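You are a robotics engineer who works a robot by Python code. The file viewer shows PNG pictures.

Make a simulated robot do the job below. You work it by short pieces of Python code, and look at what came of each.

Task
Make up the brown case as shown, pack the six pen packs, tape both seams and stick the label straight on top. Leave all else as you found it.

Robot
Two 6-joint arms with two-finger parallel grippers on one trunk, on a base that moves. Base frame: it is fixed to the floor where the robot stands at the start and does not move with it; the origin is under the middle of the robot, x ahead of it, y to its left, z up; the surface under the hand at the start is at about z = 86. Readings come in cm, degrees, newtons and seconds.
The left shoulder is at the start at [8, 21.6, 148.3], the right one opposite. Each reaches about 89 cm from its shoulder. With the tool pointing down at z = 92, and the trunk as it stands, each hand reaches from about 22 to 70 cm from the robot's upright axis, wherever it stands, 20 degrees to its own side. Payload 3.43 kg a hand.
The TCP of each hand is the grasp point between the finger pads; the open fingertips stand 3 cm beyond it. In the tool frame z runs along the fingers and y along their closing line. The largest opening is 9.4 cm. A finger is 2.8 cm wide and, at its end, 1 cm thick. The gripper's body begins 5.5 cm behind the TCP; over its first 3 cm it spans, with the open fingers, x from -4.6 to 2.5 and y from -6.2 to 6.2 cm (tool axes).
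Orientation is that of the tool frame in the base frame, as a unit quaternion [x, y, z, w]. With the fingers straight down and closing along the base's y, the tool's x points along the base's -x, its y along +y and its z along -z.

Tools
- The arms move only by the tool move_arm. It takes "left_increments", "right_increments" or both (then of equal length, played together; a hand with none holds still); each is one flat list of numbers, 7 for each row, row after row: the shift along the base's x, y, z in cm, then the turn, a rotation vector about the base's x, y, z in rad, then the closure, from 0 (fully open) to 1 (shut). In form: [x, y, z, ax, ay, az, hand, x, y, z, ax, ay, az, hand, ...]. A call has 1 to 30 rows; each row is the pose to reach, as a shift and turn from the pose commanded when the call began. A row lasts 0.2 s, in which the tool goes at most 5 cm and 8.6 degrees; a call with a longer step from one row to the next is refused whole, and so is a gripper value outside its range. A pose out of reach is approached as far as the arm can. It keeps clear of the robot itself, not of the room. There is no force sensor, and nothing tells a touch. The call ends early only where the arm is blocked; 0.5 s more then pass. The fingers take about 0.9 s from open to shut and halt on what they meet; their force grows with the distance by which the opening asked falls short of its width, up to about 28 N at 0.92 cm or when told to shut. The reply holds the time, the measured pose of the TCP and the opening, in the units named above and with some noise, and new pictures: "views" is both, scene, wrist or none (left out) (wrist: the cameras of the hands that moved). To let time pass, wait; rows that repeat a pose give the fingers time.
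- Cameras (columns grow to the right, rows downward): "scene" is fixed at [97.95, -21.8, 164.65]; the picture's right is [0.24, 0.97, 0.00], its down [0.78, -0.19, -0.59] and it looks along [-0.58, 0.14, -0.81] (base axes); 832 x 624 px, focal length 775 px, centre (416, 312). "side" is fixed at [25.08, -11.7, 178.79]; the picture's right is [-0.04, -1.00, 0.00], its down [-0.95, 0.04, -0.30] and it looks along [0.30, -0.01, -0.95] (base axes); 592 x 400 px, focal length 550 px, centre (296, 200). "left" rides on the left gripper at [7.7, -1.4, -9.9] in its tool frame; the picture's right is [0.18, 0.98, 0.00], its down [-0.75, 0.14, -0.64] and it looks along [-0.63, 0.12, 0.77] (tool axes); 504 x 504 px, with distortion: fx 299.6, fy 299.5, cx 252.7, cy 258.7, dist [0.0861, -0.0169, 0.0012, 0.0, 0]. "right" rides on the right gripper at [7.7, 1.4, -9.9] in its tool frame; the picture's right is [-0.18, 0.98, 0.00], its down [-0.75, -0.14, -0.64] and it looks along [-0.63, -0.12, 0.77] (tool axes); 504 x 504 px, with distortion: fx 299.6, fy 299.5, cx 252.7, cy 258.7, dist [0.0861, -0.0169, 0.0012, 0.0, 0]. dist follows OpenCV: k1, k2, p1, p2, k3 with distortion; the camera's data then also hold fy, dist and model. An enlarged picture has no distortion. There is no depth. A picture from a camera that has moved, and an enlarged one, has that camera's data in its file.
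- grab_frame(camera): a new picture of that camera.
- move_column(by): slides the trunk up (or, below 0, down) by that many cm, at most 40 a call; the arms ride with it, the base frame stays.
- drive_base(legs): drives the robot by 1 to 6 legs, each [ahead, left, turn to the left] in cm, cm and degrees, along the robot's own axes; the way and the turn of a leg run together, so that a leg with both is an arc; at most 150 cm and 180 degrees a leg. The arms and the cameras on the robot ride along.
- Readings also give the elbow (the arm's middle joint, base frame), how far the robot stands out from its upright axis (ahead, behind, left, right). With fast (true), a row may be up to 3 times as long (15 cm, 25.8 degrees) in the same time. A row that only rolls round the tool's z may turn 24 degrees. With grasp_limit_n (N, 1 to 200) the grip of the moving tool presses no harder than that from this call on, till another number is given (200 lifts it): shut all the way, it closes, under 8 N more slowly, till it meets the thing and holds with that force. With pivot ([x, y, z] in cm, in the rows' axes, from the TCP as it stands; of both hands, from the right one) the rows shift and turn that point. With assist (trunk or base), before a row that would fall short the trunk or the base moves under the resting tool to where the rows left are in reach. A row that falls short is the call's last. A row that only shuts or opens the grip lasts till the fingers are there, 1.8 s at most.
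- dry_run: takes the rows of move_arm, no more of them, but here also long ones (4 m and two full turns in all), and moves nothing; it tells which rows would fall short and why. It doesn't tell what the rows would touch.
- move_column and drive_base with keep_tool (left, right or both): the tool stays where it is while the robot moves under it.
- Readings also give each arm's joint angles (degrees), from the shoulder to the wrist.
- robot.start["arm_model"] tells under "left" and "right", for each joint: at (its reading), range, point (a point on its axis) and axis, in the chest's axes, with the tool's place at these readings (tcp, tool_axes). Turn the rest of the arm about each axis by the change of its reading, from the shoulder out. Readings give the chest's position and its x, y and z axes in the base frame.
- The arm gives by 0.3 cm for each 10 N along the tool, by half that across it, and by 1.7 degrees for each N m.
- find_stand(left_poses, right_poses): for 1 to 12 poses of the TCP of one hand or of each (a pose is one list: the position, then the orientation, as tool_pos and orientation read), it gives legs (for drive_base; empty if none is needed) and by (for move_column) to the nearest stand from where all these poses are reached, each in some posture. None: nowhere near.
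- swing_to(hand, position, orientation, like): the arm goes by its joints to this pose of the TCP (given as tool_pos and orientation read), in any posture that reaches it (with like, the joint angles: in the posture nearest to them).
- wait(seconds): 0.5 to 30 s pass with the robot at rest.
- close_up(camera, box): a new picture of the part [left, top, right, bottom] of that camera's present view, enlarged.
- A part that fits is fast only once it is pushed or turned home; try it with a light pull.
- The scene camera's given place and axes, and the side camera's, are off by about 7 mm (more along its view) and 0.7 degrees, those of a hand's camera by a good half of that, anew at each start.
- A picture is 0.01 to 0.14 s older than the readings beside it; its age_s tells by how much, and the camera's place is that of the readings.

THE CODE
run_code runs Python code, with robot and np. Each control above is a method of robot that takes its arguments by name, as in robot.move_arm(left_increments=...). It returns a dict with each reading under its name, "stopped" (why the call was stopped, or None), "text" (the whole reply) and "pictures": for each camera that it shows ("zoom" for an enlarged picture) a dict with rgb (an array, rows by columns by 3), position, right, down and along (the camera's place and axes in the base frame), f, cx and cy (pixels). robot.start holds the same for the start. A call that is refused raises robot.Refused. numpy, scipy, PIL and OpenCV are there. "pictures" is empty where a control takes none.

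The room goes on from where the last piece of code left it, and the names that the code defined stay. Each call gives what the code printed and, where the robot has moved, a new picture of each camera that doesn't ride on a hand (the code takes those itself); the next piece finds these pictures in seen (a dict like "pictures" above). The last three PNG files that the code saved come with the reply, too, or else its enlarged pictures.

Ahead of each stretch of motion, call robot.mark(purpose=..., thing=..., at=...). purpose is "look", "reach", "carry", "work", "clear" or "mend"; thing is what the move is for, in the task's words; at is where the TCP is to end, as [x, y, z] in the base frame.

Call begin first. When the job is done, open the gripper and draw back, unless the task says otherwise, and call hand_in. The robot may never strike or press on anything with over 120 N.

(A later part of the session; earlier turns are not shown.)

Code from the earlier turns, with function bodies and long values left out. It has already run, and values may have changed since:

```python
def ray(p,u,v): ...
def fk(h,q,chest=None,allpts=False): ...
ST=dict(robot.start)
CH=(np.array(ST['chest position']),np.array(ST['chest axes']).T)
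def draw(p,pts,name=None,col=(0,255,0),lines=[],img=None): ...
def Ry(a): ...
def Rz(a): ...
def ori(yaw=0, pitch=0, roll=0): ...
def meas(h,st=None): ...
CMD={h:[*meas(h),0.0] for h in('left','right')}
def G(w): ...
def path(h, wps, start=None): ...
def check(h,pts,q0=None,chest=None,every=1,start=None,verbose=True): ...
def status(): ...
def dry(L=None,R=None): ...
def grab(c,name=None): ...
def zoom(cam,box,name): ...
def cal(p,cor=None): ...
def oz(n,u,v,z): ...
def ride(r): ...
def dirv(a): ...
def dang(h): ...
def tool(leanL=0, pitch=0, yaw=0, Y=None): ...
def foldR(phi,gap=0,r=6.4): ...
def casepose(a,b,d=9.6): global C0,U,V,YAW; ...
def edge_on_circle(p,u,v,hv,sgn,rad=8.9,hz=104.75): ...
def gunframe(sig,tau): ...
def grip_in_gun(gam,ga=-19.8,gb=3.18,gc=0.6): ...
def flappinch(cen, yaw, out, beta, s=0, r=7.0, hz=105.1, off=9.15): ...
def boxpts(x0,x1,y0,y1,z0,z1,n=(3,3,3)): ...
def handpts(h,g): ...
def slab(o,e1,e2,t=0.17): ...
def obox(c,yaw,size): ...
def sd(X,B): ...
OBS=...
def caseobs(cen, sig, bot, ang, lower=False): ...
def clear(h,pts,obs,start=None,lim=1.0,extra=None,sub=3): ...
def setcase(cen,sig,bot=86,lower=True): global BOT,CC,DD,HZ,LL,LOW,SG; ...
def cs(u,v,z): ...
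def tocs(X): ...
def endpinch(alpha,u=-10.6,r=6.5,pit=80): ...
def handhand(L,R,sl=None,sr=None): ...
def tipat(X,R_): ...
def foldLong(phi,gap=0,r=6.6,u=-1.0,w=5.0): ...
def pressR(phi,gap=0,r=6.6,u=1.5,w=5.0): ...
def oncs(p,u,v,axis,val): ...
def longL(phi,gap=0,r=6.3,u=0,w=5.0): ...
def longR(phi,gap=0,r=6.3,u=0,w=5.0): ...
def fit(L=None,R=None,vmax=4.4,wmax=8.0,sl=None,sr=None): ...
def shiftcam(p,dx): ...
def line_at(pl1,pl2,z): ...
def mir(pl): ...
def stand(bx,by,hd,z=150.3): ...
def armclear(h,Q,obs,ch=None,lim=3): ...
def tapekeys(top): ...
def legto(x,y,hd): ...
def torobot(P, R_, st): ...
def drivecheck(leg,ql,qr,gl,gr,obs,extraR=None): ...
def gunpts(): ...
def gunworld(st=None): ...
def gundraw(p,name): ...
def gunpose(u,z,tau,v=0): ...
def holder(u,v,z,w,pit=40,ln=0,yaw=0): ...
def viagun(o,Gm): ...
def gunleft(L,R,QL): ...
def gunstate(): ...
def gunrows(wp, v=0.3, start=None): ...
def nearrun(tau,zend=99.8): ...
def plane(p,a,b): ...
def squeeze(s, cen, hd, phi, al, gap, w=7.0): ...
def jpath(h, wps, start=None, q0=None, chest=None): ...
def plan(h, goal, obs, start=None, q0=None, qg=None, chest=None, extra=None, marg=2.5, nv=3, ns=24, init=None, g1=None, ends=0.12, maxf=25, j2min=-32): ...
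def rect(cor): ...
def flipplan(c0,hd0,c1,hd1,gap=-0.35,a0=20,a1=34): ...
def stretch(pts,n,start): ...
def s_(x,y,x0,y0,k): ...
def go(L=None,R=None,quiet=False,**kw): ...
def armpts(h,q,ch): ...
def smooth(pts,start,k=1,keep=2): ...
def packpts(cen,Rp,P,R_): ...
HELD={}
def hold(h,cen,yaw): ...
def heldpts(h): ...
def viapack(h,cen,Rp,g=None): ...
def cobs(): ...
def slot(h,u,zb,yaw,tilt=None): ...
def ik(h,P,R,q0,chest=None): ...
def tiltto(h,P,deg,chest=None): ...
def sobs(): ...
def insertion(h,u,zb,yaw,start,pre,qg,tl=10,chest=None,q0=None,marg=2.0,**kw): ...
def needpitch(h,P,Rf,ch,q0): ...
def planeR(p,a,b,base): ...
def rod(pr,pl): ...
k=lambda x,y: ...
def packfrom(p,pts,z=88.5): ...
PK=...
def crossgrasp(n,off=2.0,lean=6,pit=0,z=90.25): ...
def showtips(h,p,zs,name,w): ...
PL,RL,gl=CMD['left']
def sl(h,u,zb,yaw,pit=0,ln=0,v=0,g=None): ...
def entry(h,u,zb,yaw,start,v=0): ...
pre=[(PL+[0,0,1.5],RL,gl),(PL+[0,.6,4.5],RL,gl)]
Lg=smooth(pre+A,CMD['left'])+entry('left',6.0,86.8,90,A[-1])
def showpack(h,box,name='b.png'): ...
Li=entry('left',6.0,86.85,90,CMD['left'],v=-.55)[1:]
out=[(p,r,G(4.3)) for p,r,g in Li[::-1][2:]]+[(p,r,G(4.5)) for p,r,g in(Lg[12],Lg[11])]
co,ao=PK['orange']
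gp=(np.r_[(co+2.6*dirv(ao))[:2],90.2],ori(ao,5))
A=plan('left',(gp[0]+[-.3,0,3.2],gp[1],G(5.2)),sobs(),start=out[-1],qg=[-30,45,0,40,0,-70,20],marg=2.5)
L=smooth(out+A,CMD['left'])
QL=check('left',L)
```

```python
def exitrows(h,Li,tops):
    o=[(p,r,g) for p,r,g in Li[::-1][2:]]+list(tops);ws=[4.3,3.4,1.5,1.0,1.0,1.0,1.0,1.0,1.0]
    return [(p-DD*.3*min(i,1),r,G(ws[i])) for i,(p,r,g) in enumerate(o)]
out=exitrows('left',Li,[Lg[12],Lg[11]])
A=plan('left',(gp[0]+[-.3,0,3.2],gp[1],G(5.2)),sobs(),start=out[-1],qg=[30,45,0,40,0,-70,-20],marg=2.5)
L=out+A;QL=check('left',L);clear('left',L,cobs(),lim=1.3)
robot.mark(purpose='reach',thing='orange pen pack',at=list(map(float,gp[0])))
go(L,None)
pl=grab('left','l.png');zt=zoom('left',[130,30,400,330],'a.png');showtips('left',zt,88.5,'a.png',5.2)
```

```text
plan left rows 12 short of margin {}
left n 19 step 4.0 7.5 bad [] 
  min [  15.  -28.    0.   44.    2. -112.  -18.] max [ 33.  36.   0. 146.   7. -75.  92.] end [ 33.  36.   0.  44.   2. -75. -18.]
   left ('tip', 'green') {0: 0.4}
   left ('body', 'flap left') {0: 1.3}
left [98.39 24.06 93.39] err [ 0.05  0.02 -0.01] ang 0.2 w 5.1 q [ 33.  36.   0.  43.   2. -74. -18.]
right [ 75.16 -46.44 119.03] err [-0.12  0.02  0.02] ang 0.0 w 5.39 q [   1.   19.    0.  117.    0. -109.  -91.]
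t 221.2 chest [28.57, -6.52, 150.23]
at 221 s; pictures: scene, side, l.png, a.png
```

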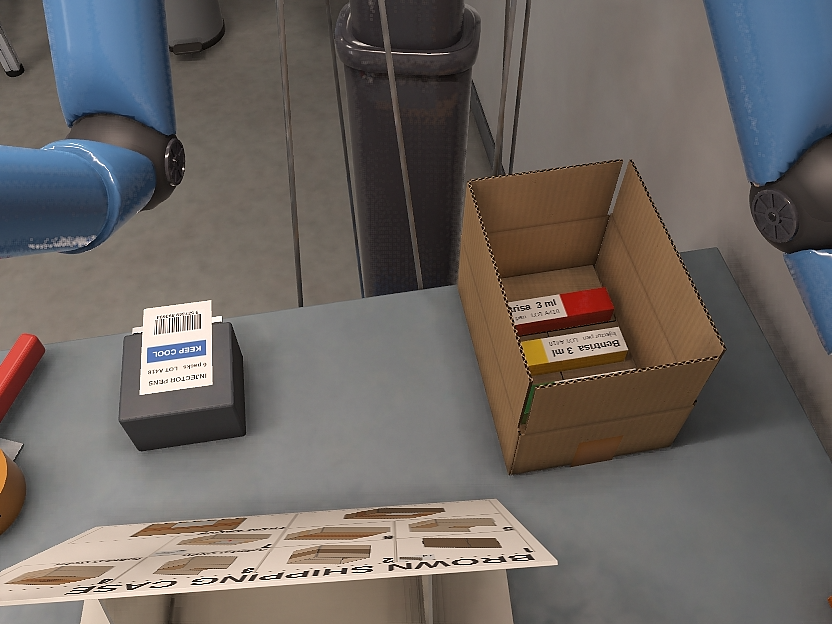

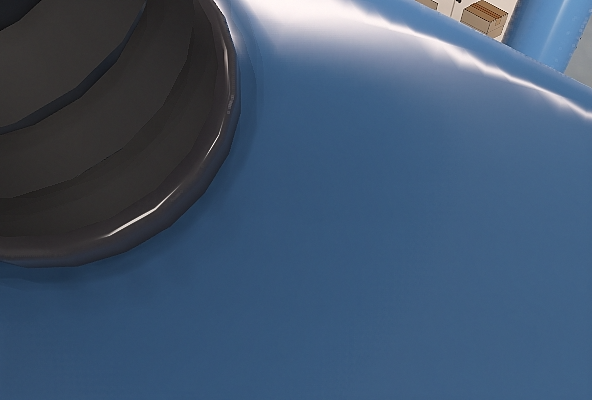

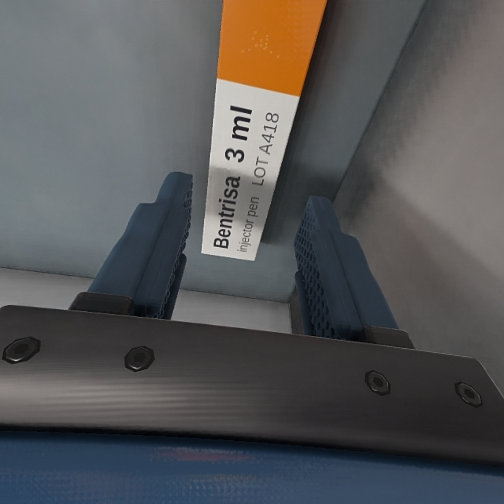

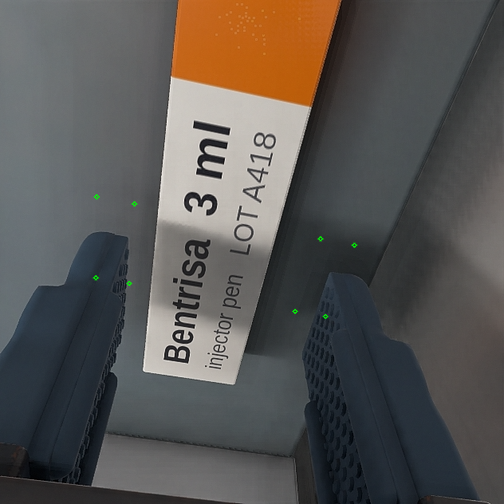

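```python
e1,e2=oz(zt,144,371,88.5),oz(zt,235,385,88.5);m1,m2=oz(zt,171,77,88.5),oz(zt,311,107,88.5)
d=(e1+e2-m1-m2);ag=np.degrees(np.arctan2(d[1],d[0]));cg=(e1+e2)/2-7.73*dirv(ag);print(cg,ag)
P1=np.r_[(cg+2.7*dirv(ag))[:2],90.15]
L=path('left',[(P1+[0,0,1.7],None,None,1),(P1,None,None,2)]);check('left',L)
go(L,None,quiet=True); go([(*CMD['left'][:2],G(2.75))],None)
hold('left',np.r_[cg[:2],87.25],ag);OBS.pop('orange');HELD['left'][0][1]=0
PL,RL,gl=CMD['left']
pre=[(PL+[0,0,1.5],RL,gl),(PL+[-.8,-.3,4.5],RL,gl)]
A=plan('left',sl('left',14.5,107.2,90,16,v=-.2),sobs(),start=pre[-1],qg=[15,-15,0,142,-5,-110,90],extra=heldpts('left'),marg=2.5,maxf=40)
Lg=smooth(pre+A,CMD['left'])+entry('left',6.0,89.35,90,A[-1],v=-.1)
QL=check('left',Lg);clear('left',Lg,cobs(),lim=1.2,extra=heldpts('left'));armclear('left',QL,cobs(),lim=2);dry(Lg,None);print(np.round([r[0] for r in Lg],0).tolist())
```

```text
[95.85 23.92 88.5 ] -3.1858894022323745
left n 3 step 1.6 0.0 bad [] 
  min [ 33.  38.   0.  27.   2. -70. -18.] max [ 33.  42.   0.  37.   2. -64. -17.] end [ 33.  42.   0.  27.   2. -64. -18.]
left [98.78 23.73 89.92] err [ 0.23 -0.04 -0.23] ang 0.2 w 3.27 q [ 32.  43.   0.  24.   2. -62. -18.]
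right [ 75.18 -46.43 119.03] err [-0.1   0.03  0.02] ang 0.0 w 5.39 q [   1.   19.    0.  117.    0. -109.  -91.]
t 223.0 chest [28.6, -6.51, 150.23]
pack in tool [3.16 0.01 2.39]
plan left rows 14 short of margin {}
left n 24 step 4.0 7.2 bad [] 
  min [   6.  -27.    0.   39.   -8. -112.  -17.] max [ 33.  37.   0. 146.   2. -71.  99.] end [  6. -27.   0. 119.  -5. -93.  99.]
   left ('pack', 'table') {0: 0.8}
   left ('pack', 'flap far') {17: 0.9}
   left ('pack', 'flap right') {17: 1.2, 18: 1.1, 19: 1.1, 20: 1.1, 21: 1.1}
   left ('tip', 'flap far') {17: 0.8}
   left ('finger', 'flap far') {18: 1.1}
   left ('pack', 'wall right') {19: 1.1, 20: 1.1, 21: 1.1, 22: 1.2, 23: 1.2}
   left ('cam', 'flap right') {22: 1.1, 23: 1.0}
   left ('pack', 'green') {22: 0.9, 23: 0.2}
   left ('tip', 'green') {23: 1.0}
   arm left clear
every row is in reach
[[98.0, 24.0, 92.0], [98.0, 23.0, 94.0], [97.0, 22.0, 96.0], [96.0, 21.0, 97.0], [95.0, 20.0, 98.0], [93.0, 19.0, 99.0], [91.0, 18.0, 101.0], [90.0, 16.0, 102.0], [88.0, 15.0, 104.0], [87.0, 14.0, 106.0], [86.0, 13.0, 108.0], [84.0, 12.0, 109.0], [81.0, 11.0, 110.0], [77.0, 10.0, 111.0], [73.0, 9.0, 111.0], [69.0, 8.0, 111.0], [66.0, 9.0, 110.0], [65.0, 9.0, 107.0], [64.0, 9.0, 103.0], [63.0, 9.0, 100.0], [62.0, 9.0, 98.0], [62.0, 9.0, 96.0], [62.0, 9.0, 94.0], [62.0, 9.0, 93.0]]
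at 223 s; pictures: scene, side
```

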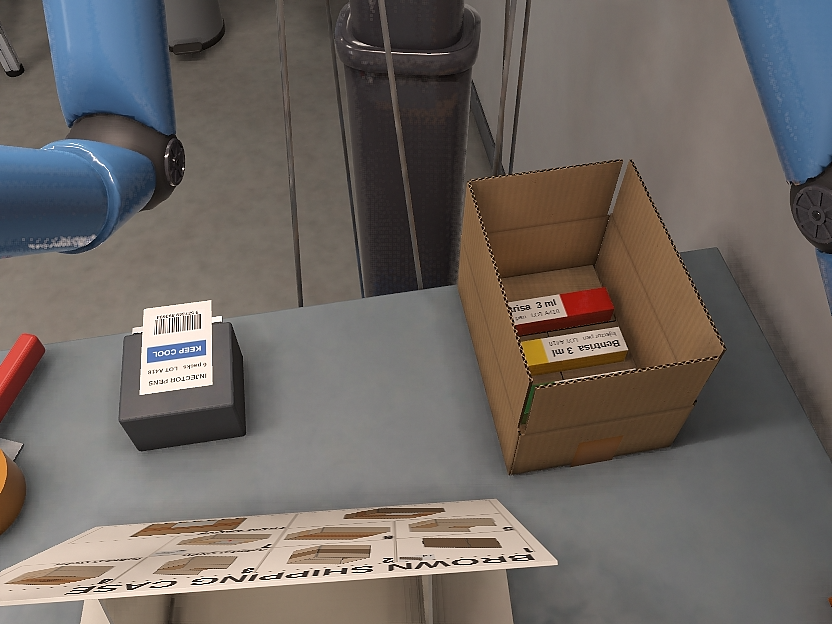

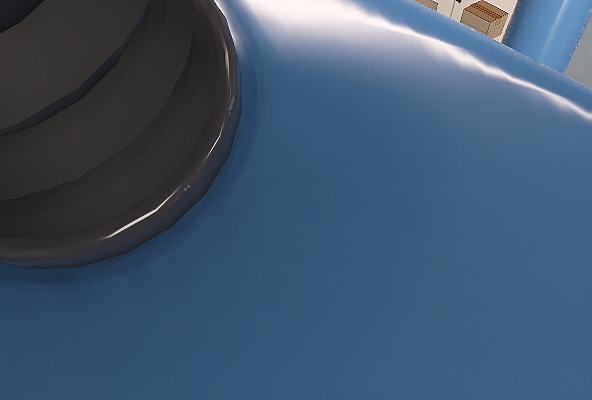

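```python
robot.mark(purpose='carry',thing='orange pen pack',at=list(map(float,Lg[-1][0])))
go(Lg[:17],None); zb=showpack('left',[470,170,790,410]); pl=grab('left','l.png')
```

```text
left [ 66.25   8.55 109.79] err [-0.02 -0.02 -0.25] ang 0.2 w 3.27 q [   6.  -22.    0.  145.   -8. -110.   96.]
right [ 75.06 -46.3  118.97] err [-0.22  0.16 -0.04] ang 0.1 w 5.39 q [   1.   19.    0.  117.    0. -109.  -91.]
t 226.9 chest [28.47, -6.39, 150.28]
pack centre [ 11.28  -0.13 107.2 ]
at 227 s; pictures: scene, side, b.png, l.png
```

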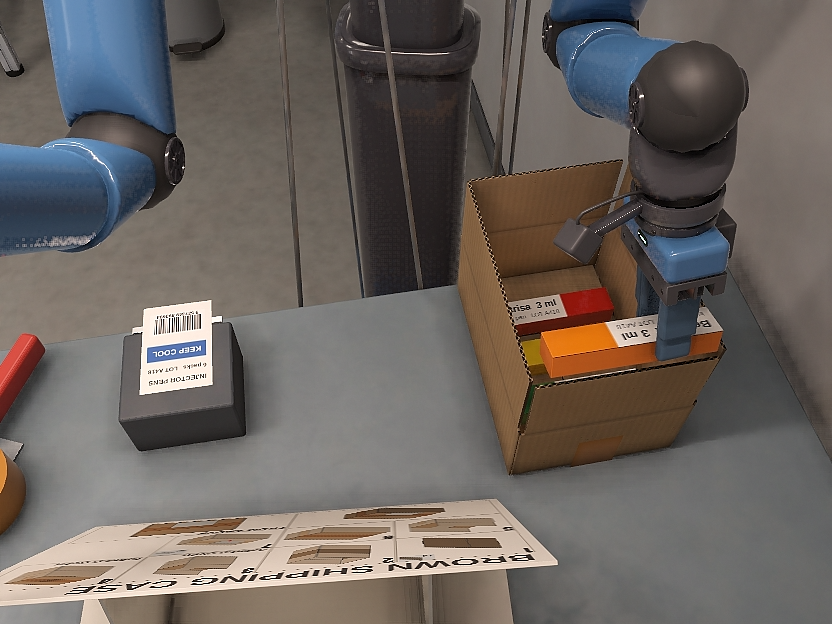

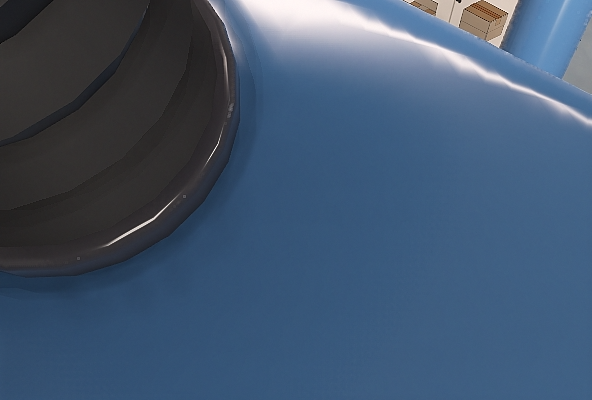

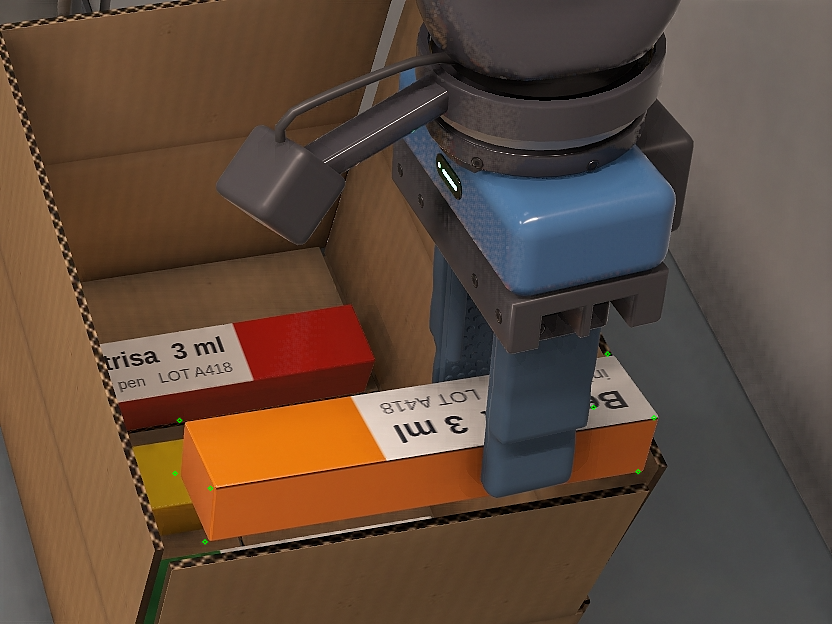

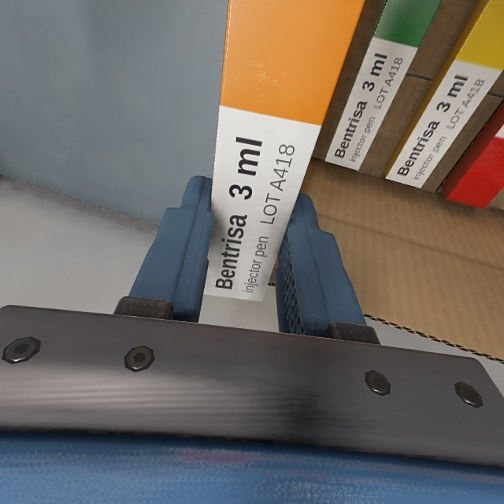

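```python
Li=entry('left',6.0,89.45,90,CMD['left'],v=-.1)[1:]
go(Li,None)
robot.mark(purpose='clear',thing='orange pen pack',at=list(map(float,Lg[15][0])))
go([(*CMD['left'][:2],G(4.3))],None,quiet=True)
OBS['orange']=obox(cs(6.0,0,90.4),SG+90,(15.45,3.37,2.5))
ch2=(CH[0]-[0,0,11.2],CH[1])
PK['purple']=(PK['purple'][0]+[-.3,-.25,0],85.2);OBS['purple']=obox(PK['purple'][0],85.2,(15.45,3.37,2.5))
for pit in(0,2,4):
    gp=crossgrasp('purple',pit=pit,z=90.1);q,e=ik('left',*gp,[0,50,0,30,0,-70,100],ch2);print(pit,q.round(),round(e,2),round(float(sd(armpts('left',q,ch2),OBS['card']).min()-3.9),1))
    q,e=ik('left',gp[0]+[0,0,3],gp[1],q,ch2);print('    ',q.round(),round(float(sd(armpts('left',q,ch2),OBS['card']).min()-3.9),1))
```

```text
left [61.72  8.75 93.34] err [ 0.09 -0.11 -0.03] ang 0.4 w 3.27 q [  6. -27.   0. 119.  -5. -92.  99.]
right [ 75.08 -46.35 118.94] err [-0.2   0.11 -0.07] ang 0.1 w 5.39 q [   1.   19.    0.  117.    0. -109.  -91.]
t 228.8 chest [28.5, -6.51, 150.21]
0 [  1.  48.   0.  36.   6. -82. 103.] 0.0 1.5
     [  1.  46.   0.  45.   6. -89. 104.] 1.7
2 [  0.  45.   0.  41.   5. -83. 103.] 0.0 1.3
     [  0.  44.   0.  48.   5. -89. 104.] 1.4
4 [  0.  43.   0.  45.   5. -83. 103.] 0.0 1.2
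     [  0.  42.   0.  52.   5. -89. 104.] 1.2
at 230 s; pictures: scene, side
```

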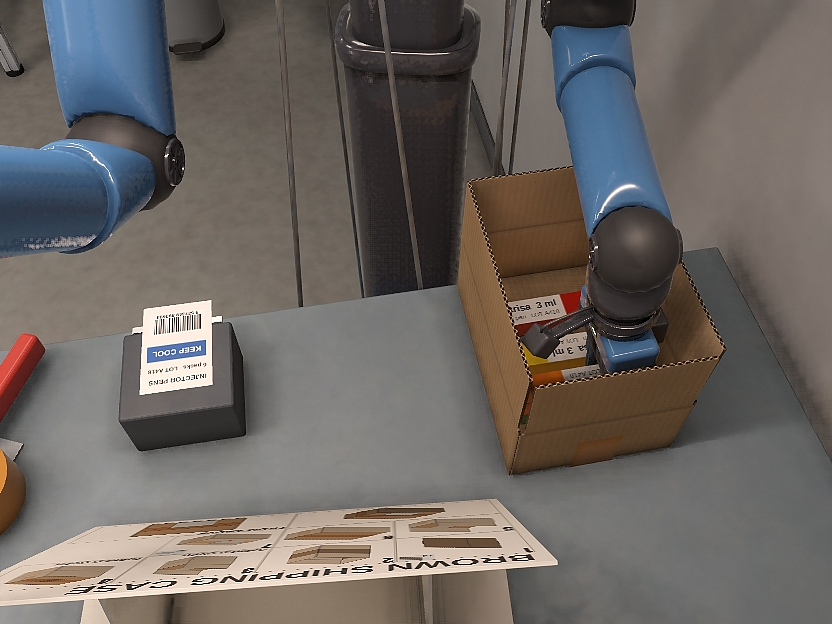

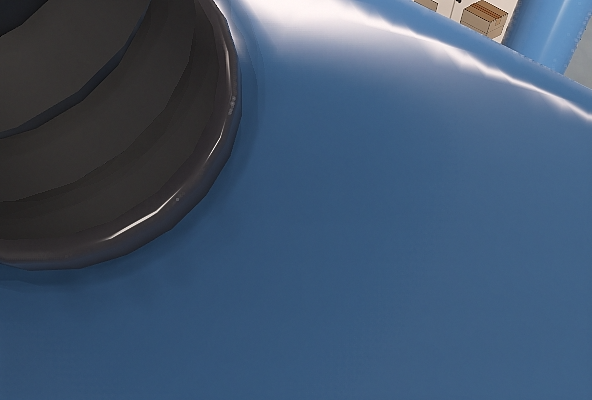

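```python
for dz in(6,7.5,9):
    ch2=(CH[0]-[0,0,dz],CH[1]);gp=crossgrasp('purple',off=2.0,lean=8,pit=0,z=90.1);q,e=ik('left',*gp,[0,50,0,30,0,-70,100],ch2);q2,_=ik('left',gp[0]+[0,0,3],gp[1],q,ch2)
    print(dz,q.round(),round(e,2),[round(float(sd(armpts('left',x,ch2),OBS['card']).min()-3.9),1) for x in(q,q2)])
DZ=8.0
out=exitrows('left',Li,[Lg[16],Lg[15]])
A=plan('left',(gp[0]+[0,0,3.2+DZ],gp[1],G(5.0)),sobs(),start=out[-1],qg=[0,45,0,45,5,-85,100],marg=2.5)
L=out+A;QL=check('left',L);clear('left',L,cobs(),lim=1.3);armclear('left',QL,sobs(),lim=2)
R=path('right',[(CMD['right'][0]+[-7,2,4],Ry(-4)@CMD['right'][1],None,10)]);QR=check('right',R)
ch2=(CH[0]-[0,0,DZ],CH[1]);clear('right',[(R[-1][0]-[0,0,DZ],R[-1][1],R[-1][2])],OBS,start=R[-1],lim=4);armclear('right',QR[-1:],sobs(),ch2);armclear('left',QL[-1:],sobs(),ch2);dry(L,R)
```

```text
6 [  1.  55.   0.  12.   9. -65. 100.] 0.74 [3.4, 3.7]
7.5 [  1.  56.   0.  12.   8. -67. 100.] 0.11 [3.3, 3.0]
9 [  1.  50.   0.  27.   8. -76. 101.] 0.0 [2.3, 2.5]
plan left rows 11 short of margin {}
left n 18 step 3.8 4.0 bad [] 
  min [   1.  -28.    0.   37.   -8. -111.   94.] max [ 10.  47.   0. 146.   8. -82. 102.] end [  1.  47.   0.  37.   8. -82. 102.]
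   left ('tip', 'orange') {0: 0.4}
   left ('cam', 'flap right') {0: 1.2}
   arm left clear
right n 10 step 0.8 0.4 bad [(8, 0.4, 1), (9, 0.7, 1)] 
  min [   1.   11.    0.  119.    0. -115.  -91.] max [   3.   18.    0.  135.    2. -110.  -90.] end [   3.   11.    0.  135.    2. -115.  -90.]
   right clear
   arm right clear
   arm left {('fore', 'card'): {0: 2.5}, ('fore', 'strut'): {0: 2.6}}
right hand would fall short: row 9, 10, 11, 12, 13, 14, 15, 16, 17, 18 (row 9: joint 5 at its end (1 is at the shoulder); short by 0.7 cm and 0.0 degrees; no clear posture reaches the last pose from here; it does with the base -7.1 cm ahead and 7.1 to the left; it does with the tool turned by [-5.0, -14.0, 0.0] degrees about the base axes; with assist the robot looks for a place from which the rows are in reach)
at 230 s; pictures: scene, side
```

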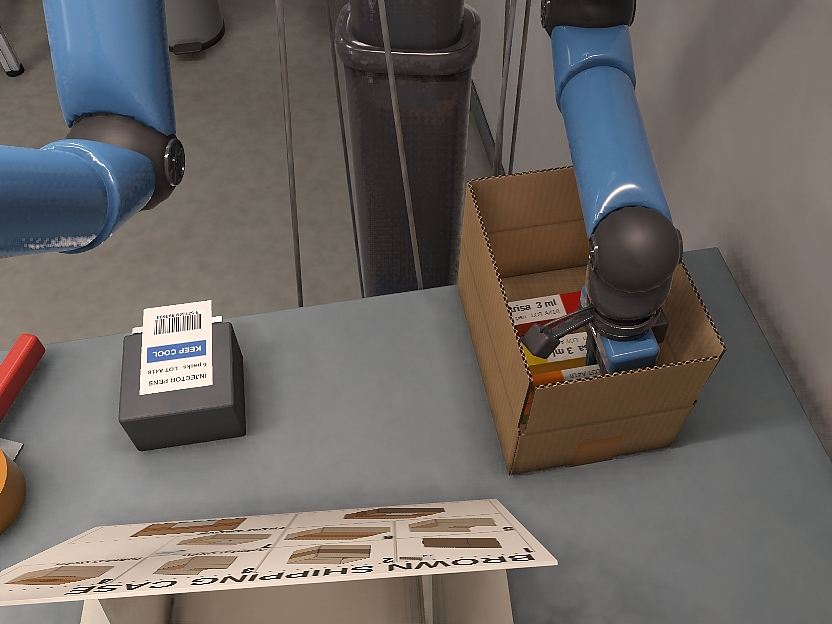

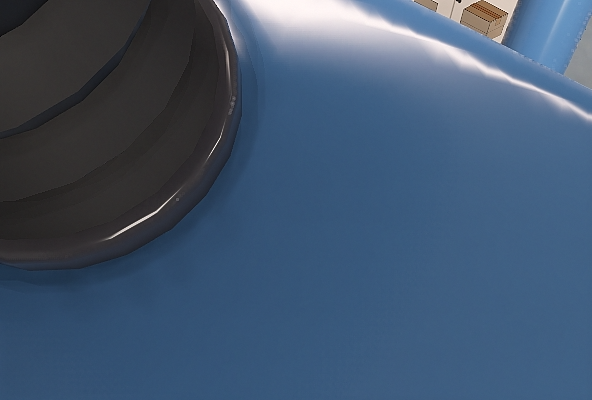

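```python
DZ=8.8
A=plan('left',(gp[0]+[0,0,3.2+DZ],gp[1],G(5.0)),sobs(),start=out[-1],qg=[0,45,0,45,5,-85,100],marg=2.5);L=out+A
R=path('right',[(CMD['right'][0]+[-5,2,3],Ry(-9)@CMD['right'][1],None,10)]);QR=check('right',R)
clear('right',[(R[-1][0]-[0,0,DZ],R[-1][1],R[-1][2])],OBS,start=R[-1],lim=4)
robot.mark(purpose='reach',thing='purple pen pack',at=list(map(float,gp[0])))
if go(L,R):
    ride(robot.move_column(by=-DZ)); status()
    pl=grab('left','l.png');zt=zoom('left',[130,30,400,330],'a.png');showtips('left',zt,88.5,'a.png',5.0)
```

```text
plan left rows 10 short of margin {}
right n 10 step 0.6 0.9 bad [] 
  min [   1.   10.    0.  119.    0. -109.  -90.] max [   2.   18.    0.  133.    4. -108.  -89.] end [   2.   10.    0.  133.    4. -108.  -89.]
   right ('tip', 'card') {0: 3.3}
   right ('tip', 'strut') {0: 3.8}
left [100.56 -10.23 101.85] err [ 0.12 -0.1  -0.25] ang 0.3 w 4.98 q [  1.  47.   0.  38.   8. -84. 102.]
right [ 70.27 -44.62 121.98] err [-0.01 -0.16 -0.03] ang 0.2 w 5.39 q [   3.   10.    0.  133.    4. -108.  -89.]
t 234.1 chest [28.65, -6.47, 150.34]
left [100.62 -10.11  93.09] err [0. 0. 0.] ang 0.0 w 4.98 q [  1.  47.   0.  38.   8. -84. 102.]
right [ 70.23 -44.56 113.11] err [0. 0. 0.] ang 0.0 w 5.39 q [   3.   10.    0.  133.    4. -108.  -89.]
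t 235.7 chest [28.61, -6.48, 141.57]
at 236 s; pictures: scene, side, l.png, a.png
```

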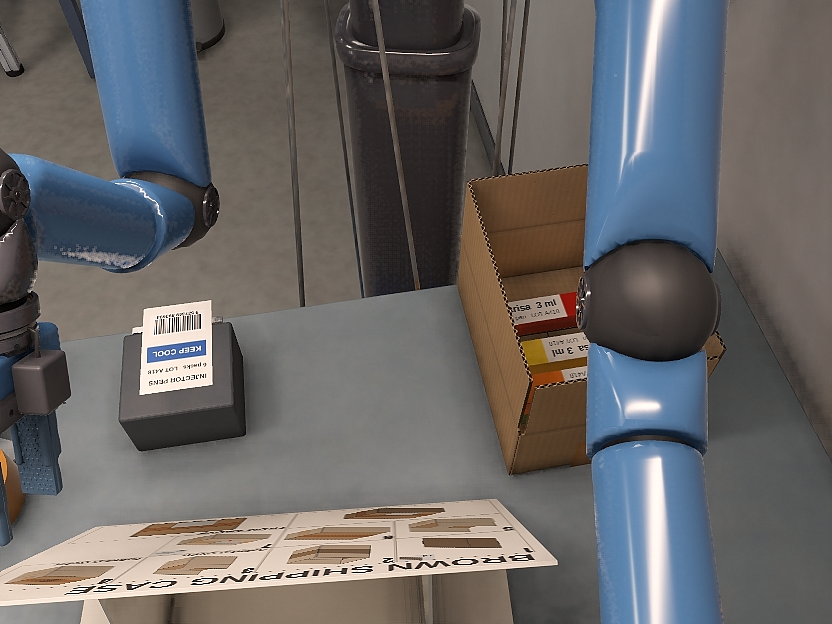

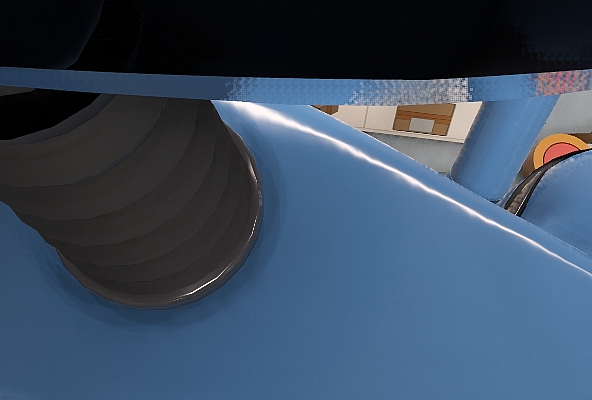

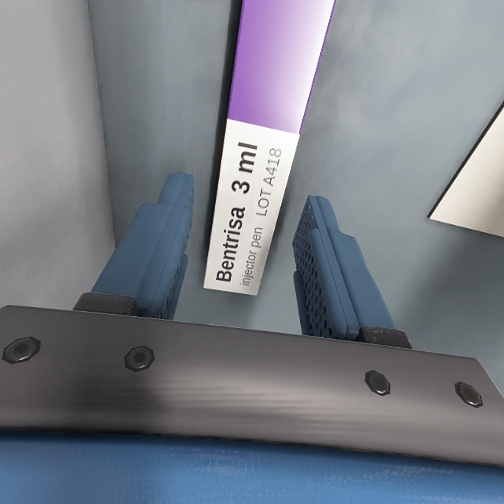

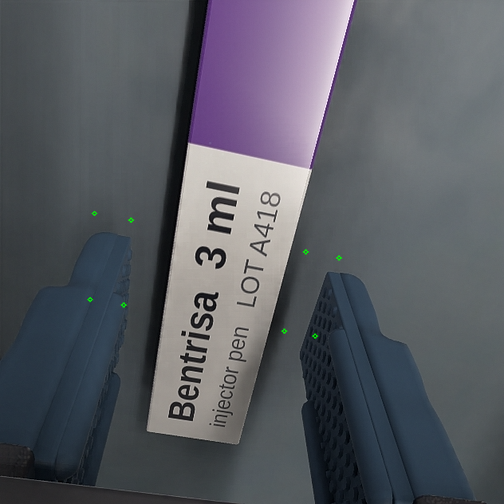

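```python
e1,e2=oz(zt,148,431,88.5),oz(zt,239,443,88.5);m1,m2=oz(zt,188,143,88.5),oz(zt,311,169,88.5)
d=(e1+e2-m1-m2);ag=np.degrees(np.arctan2(d[1],d[0]));cg=(e1+e2)/2-7.73*dirv(ag);print(cg,ag)
P1=np.r_[(cg+2.0*dirv(ag))[:2],90.05]
L=path('left',[(P1+[0,0,1.7],None,None,1),(P1,None,None,2)]);check('left',L)
go(L,None,quiet=True); go([(*CMD['left'][:2],G(2.75))],None)
hold('left',np.r_[cg[:2],87.25],ag);OBS.pop('purple');HELD['left'][0][1]=0
robot.mark(purpose='carry',thing='purple pen pack',at=list(map(float,cs(0,2,93))))
ride(robot.move_column(by=DZ+.3)); status(); print(ST['trunk travel left (down, up)'])
def edge(y):return 40.0+(y+19)*0.0705
RODS=np.array([[9.3,-12.8,0],[9.3,12.2,0],[11.3,3.4,0],[2.5,-14.7,0],[2.5,14.7,0]])
def xmax(y,h,m=1.3):
    X=RODS@Rz(h).T;return float(min(edge(y+p[1])-m-p[0] for p in X))
print('here',xmax(-6.17,-19,0))
for h in(20,30,40,50,60):
    for y in(-12,-20,-28,-36,-44):
        x=xmax(y,h);ch=stand(x,y,h,150.6);best=None
        for pit in(-8,-6,-4,-2,0,2,4,6):
            gp=crossgrasp('blue',off=2.2,lean=0,pit=pit,z=90.4);q,e=ik('right',*gp,[h,50,0,25,0,-65,-90],ch)
            if e<.05 and q[3]>15:best=(pit,int(q[3]),round(float(sd(armpts('right',q,ch),OBS['card']).min()-3.9),1));break
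        print(h,y,round(x,1),best,end=' | ')
    print()
```

```text
[100.03 -12.27  88.5 ] 84.63152729334577
left n 3 step 1.4 0.0 bad [] 
  min [  1.  47.   0.  28.   8. -81. 101.] max [  1.  49.   0.  36.   8. -76. 102.] end [  1.  49.   0.  28.   8. -76. 101.]
left [100.03 -10.26  90.02] err [-0.19  0.02 -0.03] ang 0.2 w 3.3 q [  1.  49.   0.  29.   8. -76. 101.]
right [ 70.21 -44.55 113.09] err [-0.02  0.01 -0.02] ang 0.0 w 5.39 q [   3.   10.    0.  133.    4. -108.  -89.]
t 237.5 chest [28.6, -6.48, 141.57]
pack in tool [ 1.59 -0.16  3.02]
left [100.02 -10.24  99.  ] err [0. 0. 0.] ang 0.0 w 3.3 q [  1.  49.   0.  29.   8. -76. 101.]
right [ 70.07 -44.6  122.35] err [0. 0. 0.] ang 0.0 w 5.39 q [   3.   10.    0.  133.    4. -108.  -89.]
t 239.2 chest [28.66, -6.43, 150.66]
[-83.8, 0.2]
here 28.739042528952176
20 -12 25.5 (4, 21, 1.2) | 20 -20 24.9 None | 20 -28 24.3 None | 20 -36 23.8 None | 20 -44 23.2 None | 
30 -12 24.3 (0, 22, 1.6) | 30 -20 23.7 (2, 25, 1.1) | 30 -28 23.2 (6, 21, 1.2) | 30 -36 22.6 None | 30 -44 22.0 None | 
40 -12 23.6 (-4, 16, 3.1) | 40 -20 23.0 (-4, 17, 3.0) | 40 -28 22.4 (0, 23, 1.8) | 40 -36 21.9 (6, 17, 1.9) | 40 -44 21.3 None | 
50 -12 23.3 (-6, 16, 3.4) | 50 -20 22.8 (-6, 26, 1.9) | 50 -28 22.2 (-6, 16, 3.6) | 50 -36 21.6 (0, 24, 1.8) | 50 -44 21.1 None | 
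60 -12 23.6 (-6, 22, 2.5) | 60 -20 23.0 (-8, 27, 1.9) | 60 -28 22.4 (-8, 27, 2.1) | 60 -36 21.9 (-6, 21, 2.9) | 60 -44 21.3 (0, 16, 3.1) |
at 239 s; pictures: scene, side
```

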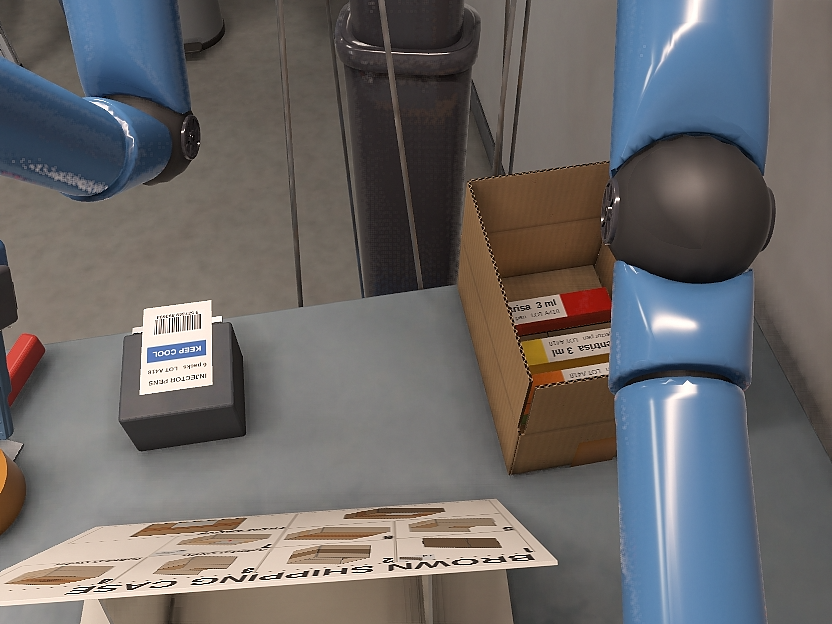

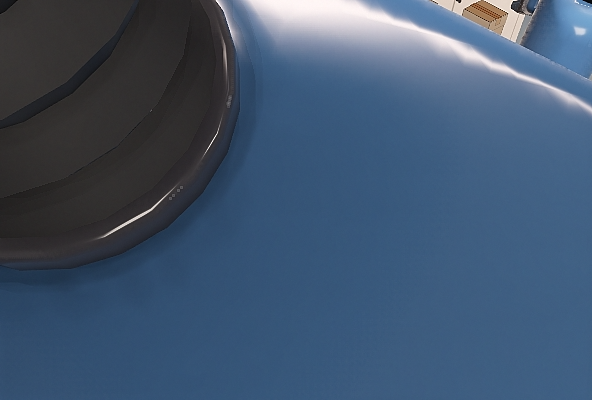

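```python
STB=(23.2,-14,40);chB=stand(*STB,150.66)
topB=slot('left',0,108.5,90,tiltto('left',cs(0,0,0),15,chB));qB,e=ik('left',topB[0],topB[1],[40,0,0,125,0,-105,90],chB);print(qB.round(),e)
pd=fk('left',qB);print(pd[0])
PL,RL,gl=CMD['left']
L=plan('left',(pd[0],pd[1],gl),sobs(),qg=qB,extra=heldpts('left'),marg=2.8,maxf=40,ends=.15,init=[[-3,30,0,75,8,-90,105],[-3,15,0,105,8,-105,105],[15,5,0,122,6,-108,100]])
QL=check('left',L);clear('left',L,sobs(),lim=2,extra=heldpts('left'));armclear('left',QL,sobs(),lim=2);print(np.round([r[0] for r in L],0).tolist())
Rk=(np.array([86,-34,121.]),tool(0,35,90,Y=-4))
R=stretch(fit(None,path('right',[(*Rk,G(6),6)]))[1],len(L),CMD['right']);QR=check('right',R);clear('right',R,OBS,lim=4);armclear('right',QR,OBS,lim=4);handhand(L,R)
leg=legto(*STB);print(leg);x,y,h=ST['robot x, y, heading'];q=QR[-1]
for i in range(6):
    d=Rz(h+leg[2]/12)@[leg[0]/6,leg[1]/6,0];x+=d[0];y+=d[1];h+=leg[2]/6;ch=stand(x,y,h,150.66);q,e=ik('right',*Rk,q,ch);p_,r_=fk('left',qB,ch)
    print(round(x,1),round(y,1),round(h),'room',round(xmax(y,h,0)-x,1),q.round(),round(e,1),'left',p_.round(),round(sd(np.r_[heldpts('left')['pack']@r_.T+p_],sobs()['case']).min(),1),round(sd(armpts('left',qB,ch),sobs()['case']).min()-5.3,1),round(np.linalg.norm(armpts('left',qB,ch)[:,None]-armpts('right',q,ch)[None],axis=2).min()))
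dry(L,R)
```

```text
[ -34.    6.    0.  123.   11. -115.   85.] 4.510665356671587e-08
[ 64.1  -22.13 112.43]
plan left rows 18 short of margin {}
left n 18 step 4.1 7.4 bad [] 
  min [ -34.  -13.    0.   44.   -6. -115.   84.] max [  7.  41.   0. 143.  11. -78. 100.] end [ -34.    6.    0.  123.   11. -115.   85.]
   left clear
   arm left clear
[[100.0, -9.0, 99.0], [100.0, -7.0, 100.0], [99.0, -5.0, 101.0], [97.0, -3.0, 103.0], [94.0, -1.0, 106.0], [92.0, 1.0, 109.0], [89.0, 3.0, 111.0], [86.0, 4.0, 114.0], [83.0, 4.0, 117.0], [80.0, 2.0, 118.0], [77.0, -2.0, 117.0], [75.0, -5.0, 116.0], [73.0, -8.0, 115.0], [72.0, -11.0, 114.0], [70.0, -14.0, 113.0], [68.0, -17.0, 112.0], [66.0, -20.0, 112.0], [64.0, -22.0, 112.0]]
right n 18 step 1.1 0.9 bad [] 
  min [ -14.   11.    0.  106.    0. -108.  -91.] max [  2.  26.   0. 132.   4. -96. -89.] end [-14.  26.   0. 106.   0. -96. -91.]
   right clear
   arm right clear
   hand-hand [36.5 35.6 34.6 33.8 32.1 30.8 29.9 29.  28.  25.8 23.3 21.4 20.  18.8 17.3 15.6 12.5  9.6]
[-6.8688093449583665, -7.053320897117542, 59.0]
27.0 -7.0 -9 room 2.2 [ -4.  23.   0. 111.   0. -98. -91.] 0.0 left [ 65. -16. 112.] 9.0 4.4 22
25.8 -8.1 1 room 4.0 [   6.   19.    0.  116.    1. -101.  -91.] 0.0 left [ 64. -11. 112.] 3.7 4.7 28
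24.8 -9.4 11 room 3.7 [  17.   16.    0.  121.    1. -102.  -91.] 0.0 left [ 63.  -5. 112.] 2.8 6.3 32
24.0 -10.8 20 room 2.8 [  28.   13.    0.  126.    2. -104.  -93.] 0.0 left [ 61.  -0. 112.] 2.8 7.7 35
23.5 -12.4 30 room 2.1 [  41.   11.    0.  129.    4. -105.  -94.] 0.0 left [ 58.   4. 112.] 2.8 8.9 37
23.2 -14.0 40 room 1.5 [  54.    9.    0.  132.    6. -106.  -97.] 0.0 left [ 55.   8. 112.] 2.7 10.8 38
every row is in reach
at 239 s; pictures: scene, side
```

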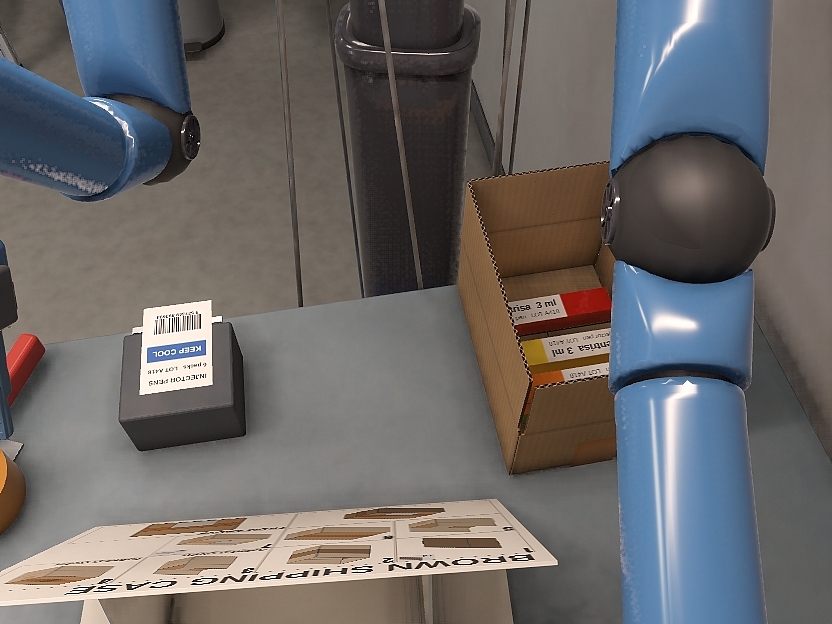

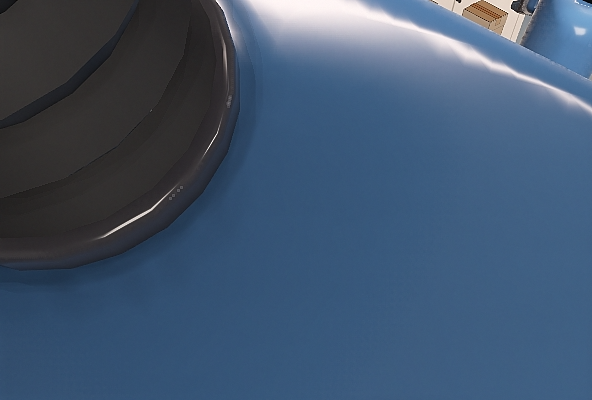

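```python
Lk=sl('left',16,108,90,20)
L=plan('left',Lk,sobs(),qg=[15,-10,0,140,8,-108,90],extra=heldpts('left'),marg=2.8,maxf=40,ends=.15)
QL=check('left',L);clear('left',L,sobs(),lim=2,extra=heldpts('left'));armclear('left',QL,sobs(),lim=2);print(np.round([r[0] for r in L],0).tolist())
R=stretch(fit(None,path('right',[(*Rk,G(6),6)]))[1],len(L),CMD['right']);QR=check('right',R)
x,y,h=ST['robot x, y, heading'];q=QL[-1]
for i in range(6):
    d=Rz(h+leg[2]/12)@[leg[0]/6,leg[1]/6,0];x+=d[0];y+=d[1];h+=leg[2]/6;ch=stand(x,y,h,150.66);q,e=ik('left',*Lk[:2],q,ch)
    print(round(h),q.round(),round(e,1),round(sd(armpts('left',q,ch),sobs()['case']).min()-5.3,1))
dry(L,R)
```

```text
plan left rows 11 short of margin {}
left n 11 step 3.8 2.4 bad [] 
  min [   3.  -17.    0.   43.    7. -106.   91.] max [ 18.  42.   0. 144.   9. -81. 100.] end [  18.  -17.    0.  144.    9. -106.   91.]
   left clear
   arm left clear
[[99.0, -8.0, 99.0], [98.0, -5.0, 99.0], [96.0, -2.0, 100.0], [94.0, 1.0, 101.0], [91.0, 3.0, 103.0], [88.0, 4.0, 104.0], [84.0, 5.0, 105.0], [81.0, 6.0, 107.0], [77.0, 6.0, 108.0], [74.0, 7.0, 110.0], [71.0, 7.0, 112.0]]
right n 11 step 1.7 1.4 bad [] 
  min [ -14.   11.    0.  106.    0. -108.  -91.] max [  1.  26.   0. 131.   4. -96. -89.] end [-14.  26.   0. 106.   0. -96. -91.]
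-9 [   4.   -9.    0.  137.    8. -107.   94.] 0.0 5.4
1 [  -6.   -1.    0.  129.    8. -107.   94.] 0.0 5.5
11 [ -15.    6.    0.  121.    8. -106.   93.] 0.0 6.0
20 [ -22.   12.    0.  112.    9. -104.   91.] 0.0 6.9
30 [ -30.   19.    0.  103.   10. -101.   88.] 0.0 8.2
40 [-36.  25.   0.  93.  11. -98.  85.] 0.0 9.8
every row is in reach
at 239 s; pictures: scene, side
```

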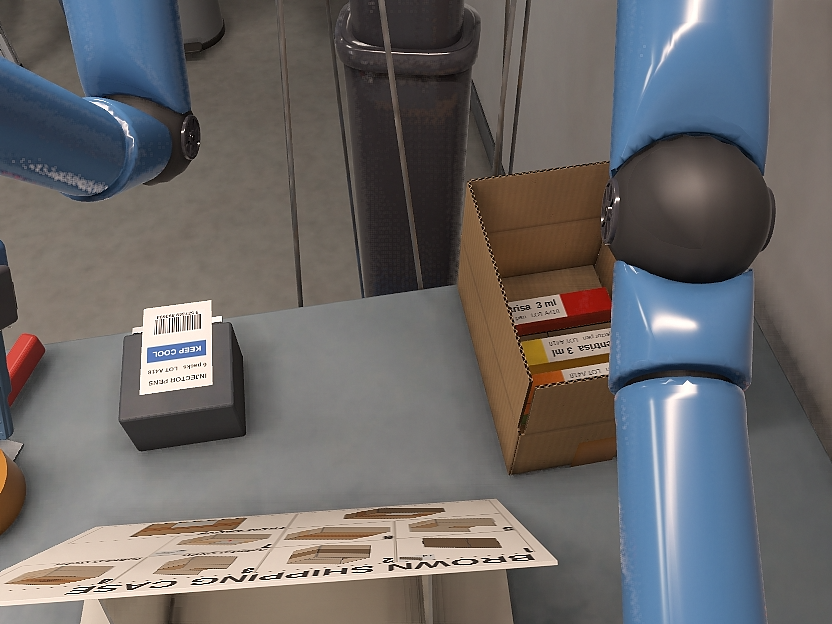

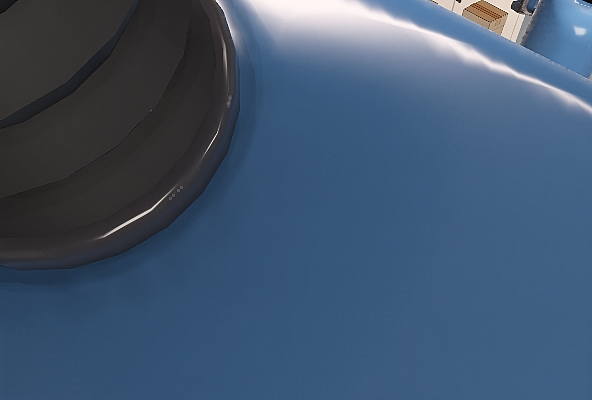

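```python
if go(L,R,quiet=True):
    robot.mark(purpose='reach',thing='blue pen pack',at=[97.1,-31.4,90.4])
    ride(robot.drive_base(legs=[leg],keep_tool='both')); status(); print(ST['robot x, y, heading'])
    pr=grab('right','r.png')
```

```text
left [ 70.53   7.6  111.95] err [0. 0. 0.] ang 0.0 w 3.3 q [-36.  25.   0.  93.  10. -99.  85.]
right [ 86.28 -33.6  120.91] err [0. 0. 0.] ang 0.0 w 6.01 q [  53.    9.    0.  132.    6. -106.  -96.]
t 251.0 chest [23.27, -14.12, 150.7]
[23.81, -14.43, 40.2]
at 251 s; pictures: scene, side, r.png
```

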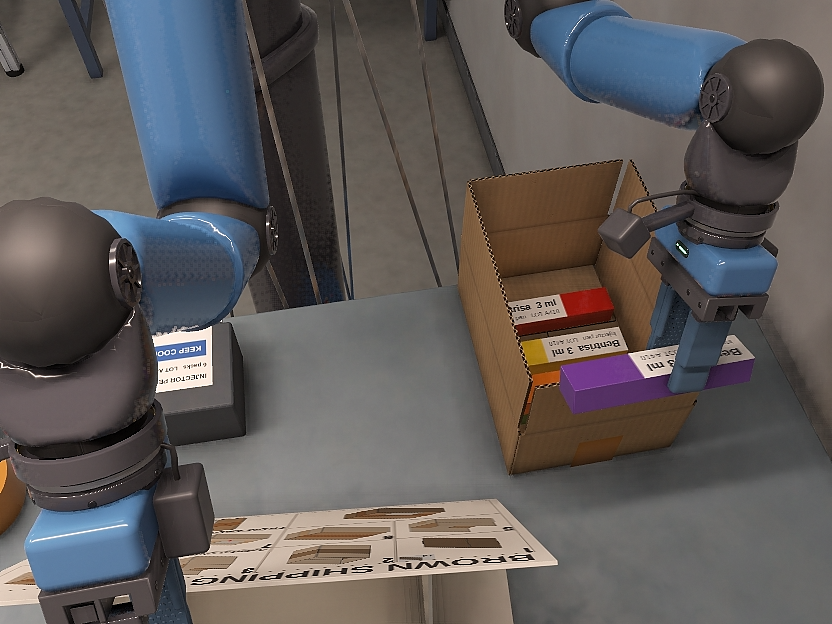

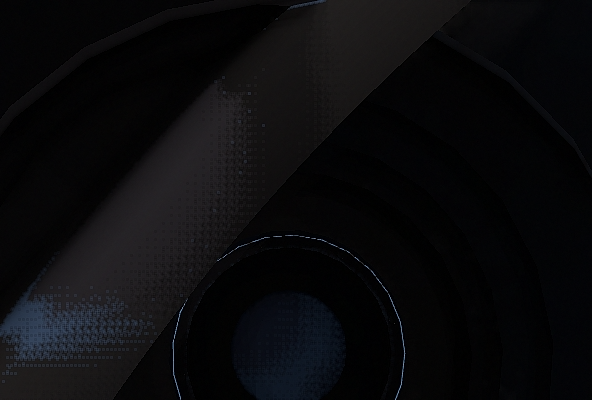

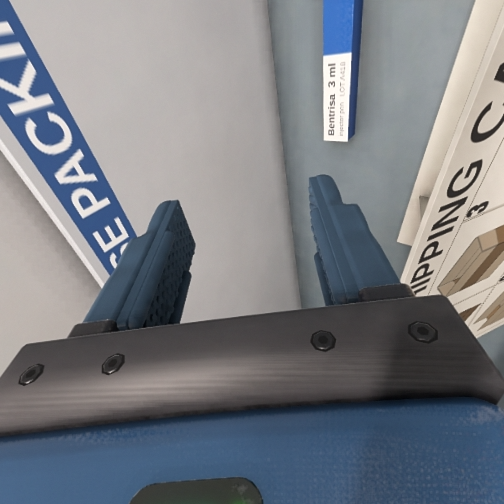

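```python
zt=zoom('right',[270,0,420,150],'a.png')
S1=grab('scene')
# card top edge: line in the hand picture against the line in the scene picture
def plane3(p,a,b):
    o1,d1=ray(cal(p),*a);o2,d2=ray(cal(p),*b);n=np.cross(d1,d2);n/=np.linalg.norm(n);return n,n@o1
n1,d1=plane3(pr,(502,10),(402,280));n2,d2=plane3(S1,(190,591),(557,564))
for y in(-15,-30,-40):print(np.linalg.solve(np.array([n1,n2,[0,1,0]]),[d1,d2,y]))
print(OBS['card'][0]+OBS['card'][1]@[0,14.75,0])
```

```text
[ 84.25 -15.   112.83]
[ 81.73 -30.   113.03]
[ 80.06 -40.   113.16]
[ 81.37 -29.01 111.8 ]
at 251 s; pictures: a.png
```

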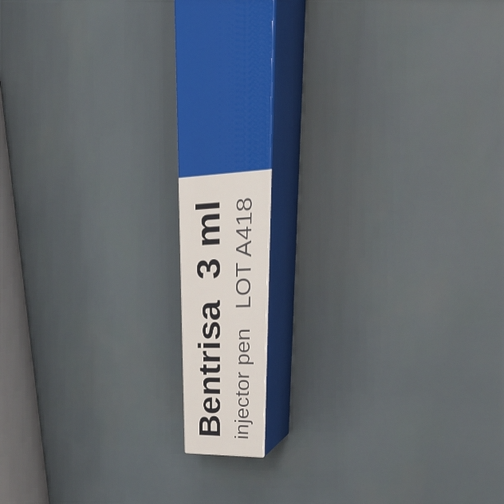

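```python
OBS['card']=slab([70.4,-5.9,86],[-6.9,-41.4,0],[85.3-70.4,-8.5+5.9,26.95],.3)
OBS['strut']=slab([89.6,-9.4,86.],[-6.9,-41.4,0],[85.3-89.6,.9,26.9])
e1,e2=oz(zt,185,453,88.5),oz(zt,264,457,88.5);m1,m2=oz(zt,179,177,88.5),oz(zt,272,169,88.5)
d=(e1+e2-m1-m2);ag=np.degrees(np.arctan2(d[1],d[0]));cg=(e1+e2)/2-7.73*dirv(ag);print(cg,ag,np.linalg.norm(e1-e2))
PK['blue']=(np.r_[(cg[:2]+PK['blue'][0][:2])/2,87.25],85.5);OBS['blue']=obox(*PK['blue'],(15.45,3.37,2.5))
def cardgap(h,q):return round(float(sd(armpts(h,q,None),OBS['card']).min()-3.9),1)
for z in(90.4,92,94,97,101,106,112):
    o=[]
    for pit in(4,0,-3,-6,-9,-12,-16):
        gp=crossgrasp('blue',off=2.3,lean=0,pit=pit,z=z);q,e=ik('right',*gp,[45,50,0,30,0,-65,-90])
        o.append((pit,int(q[3]),cardgap('right',q)) if e<.05 else None)
    print(z,o)
```

```text
[ 96.79 -33.8   88.5 ] 85.53823002998514 3.329018632435453
90.4 [(4, 42, -2.4), (0, 33, -1.1), (-3, 23, 0.7), None, None, None, None]
92 [(4, 48, -2.0), (0, 41, -0.9), (-3, 34, 0.3), (-6, 23, 2.1), None, None, None]
94 [(4, 53, -1.1), (0, 48, -0.3), (-3, 42, 0.5), (-6, 35, 1.6), (-9, 25, 3.3), None, None]
97 [(4, 61, 0.4), (0, 56, 0.9), (-3, 51, 1.5), (-6, 46, 2.2), (-9, 40, 3.1), (-12, 32, 4.4), None]
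101 [(4, 68, 2.4), (0, 64, 2.8), (-3, 60, 3.2), (-6, 56, 3.6), (-9, 51, 4.2), (-12, 46, 4.9), (-16, 36, 6.3)]
106 [(4, 76, 4.9), (0, 72, 5.1), (-3, 68, 5.3), (-6, 65, 5.6), (-9, 61, 6.0), (-12, 56, 6.4), (-16, 49, 7.2)]
112 [(4, 83, 7.4), (0, 79, 7.5), None, None, None, None, None]
at 251 s; pictures: none, as the robot has not moved
```

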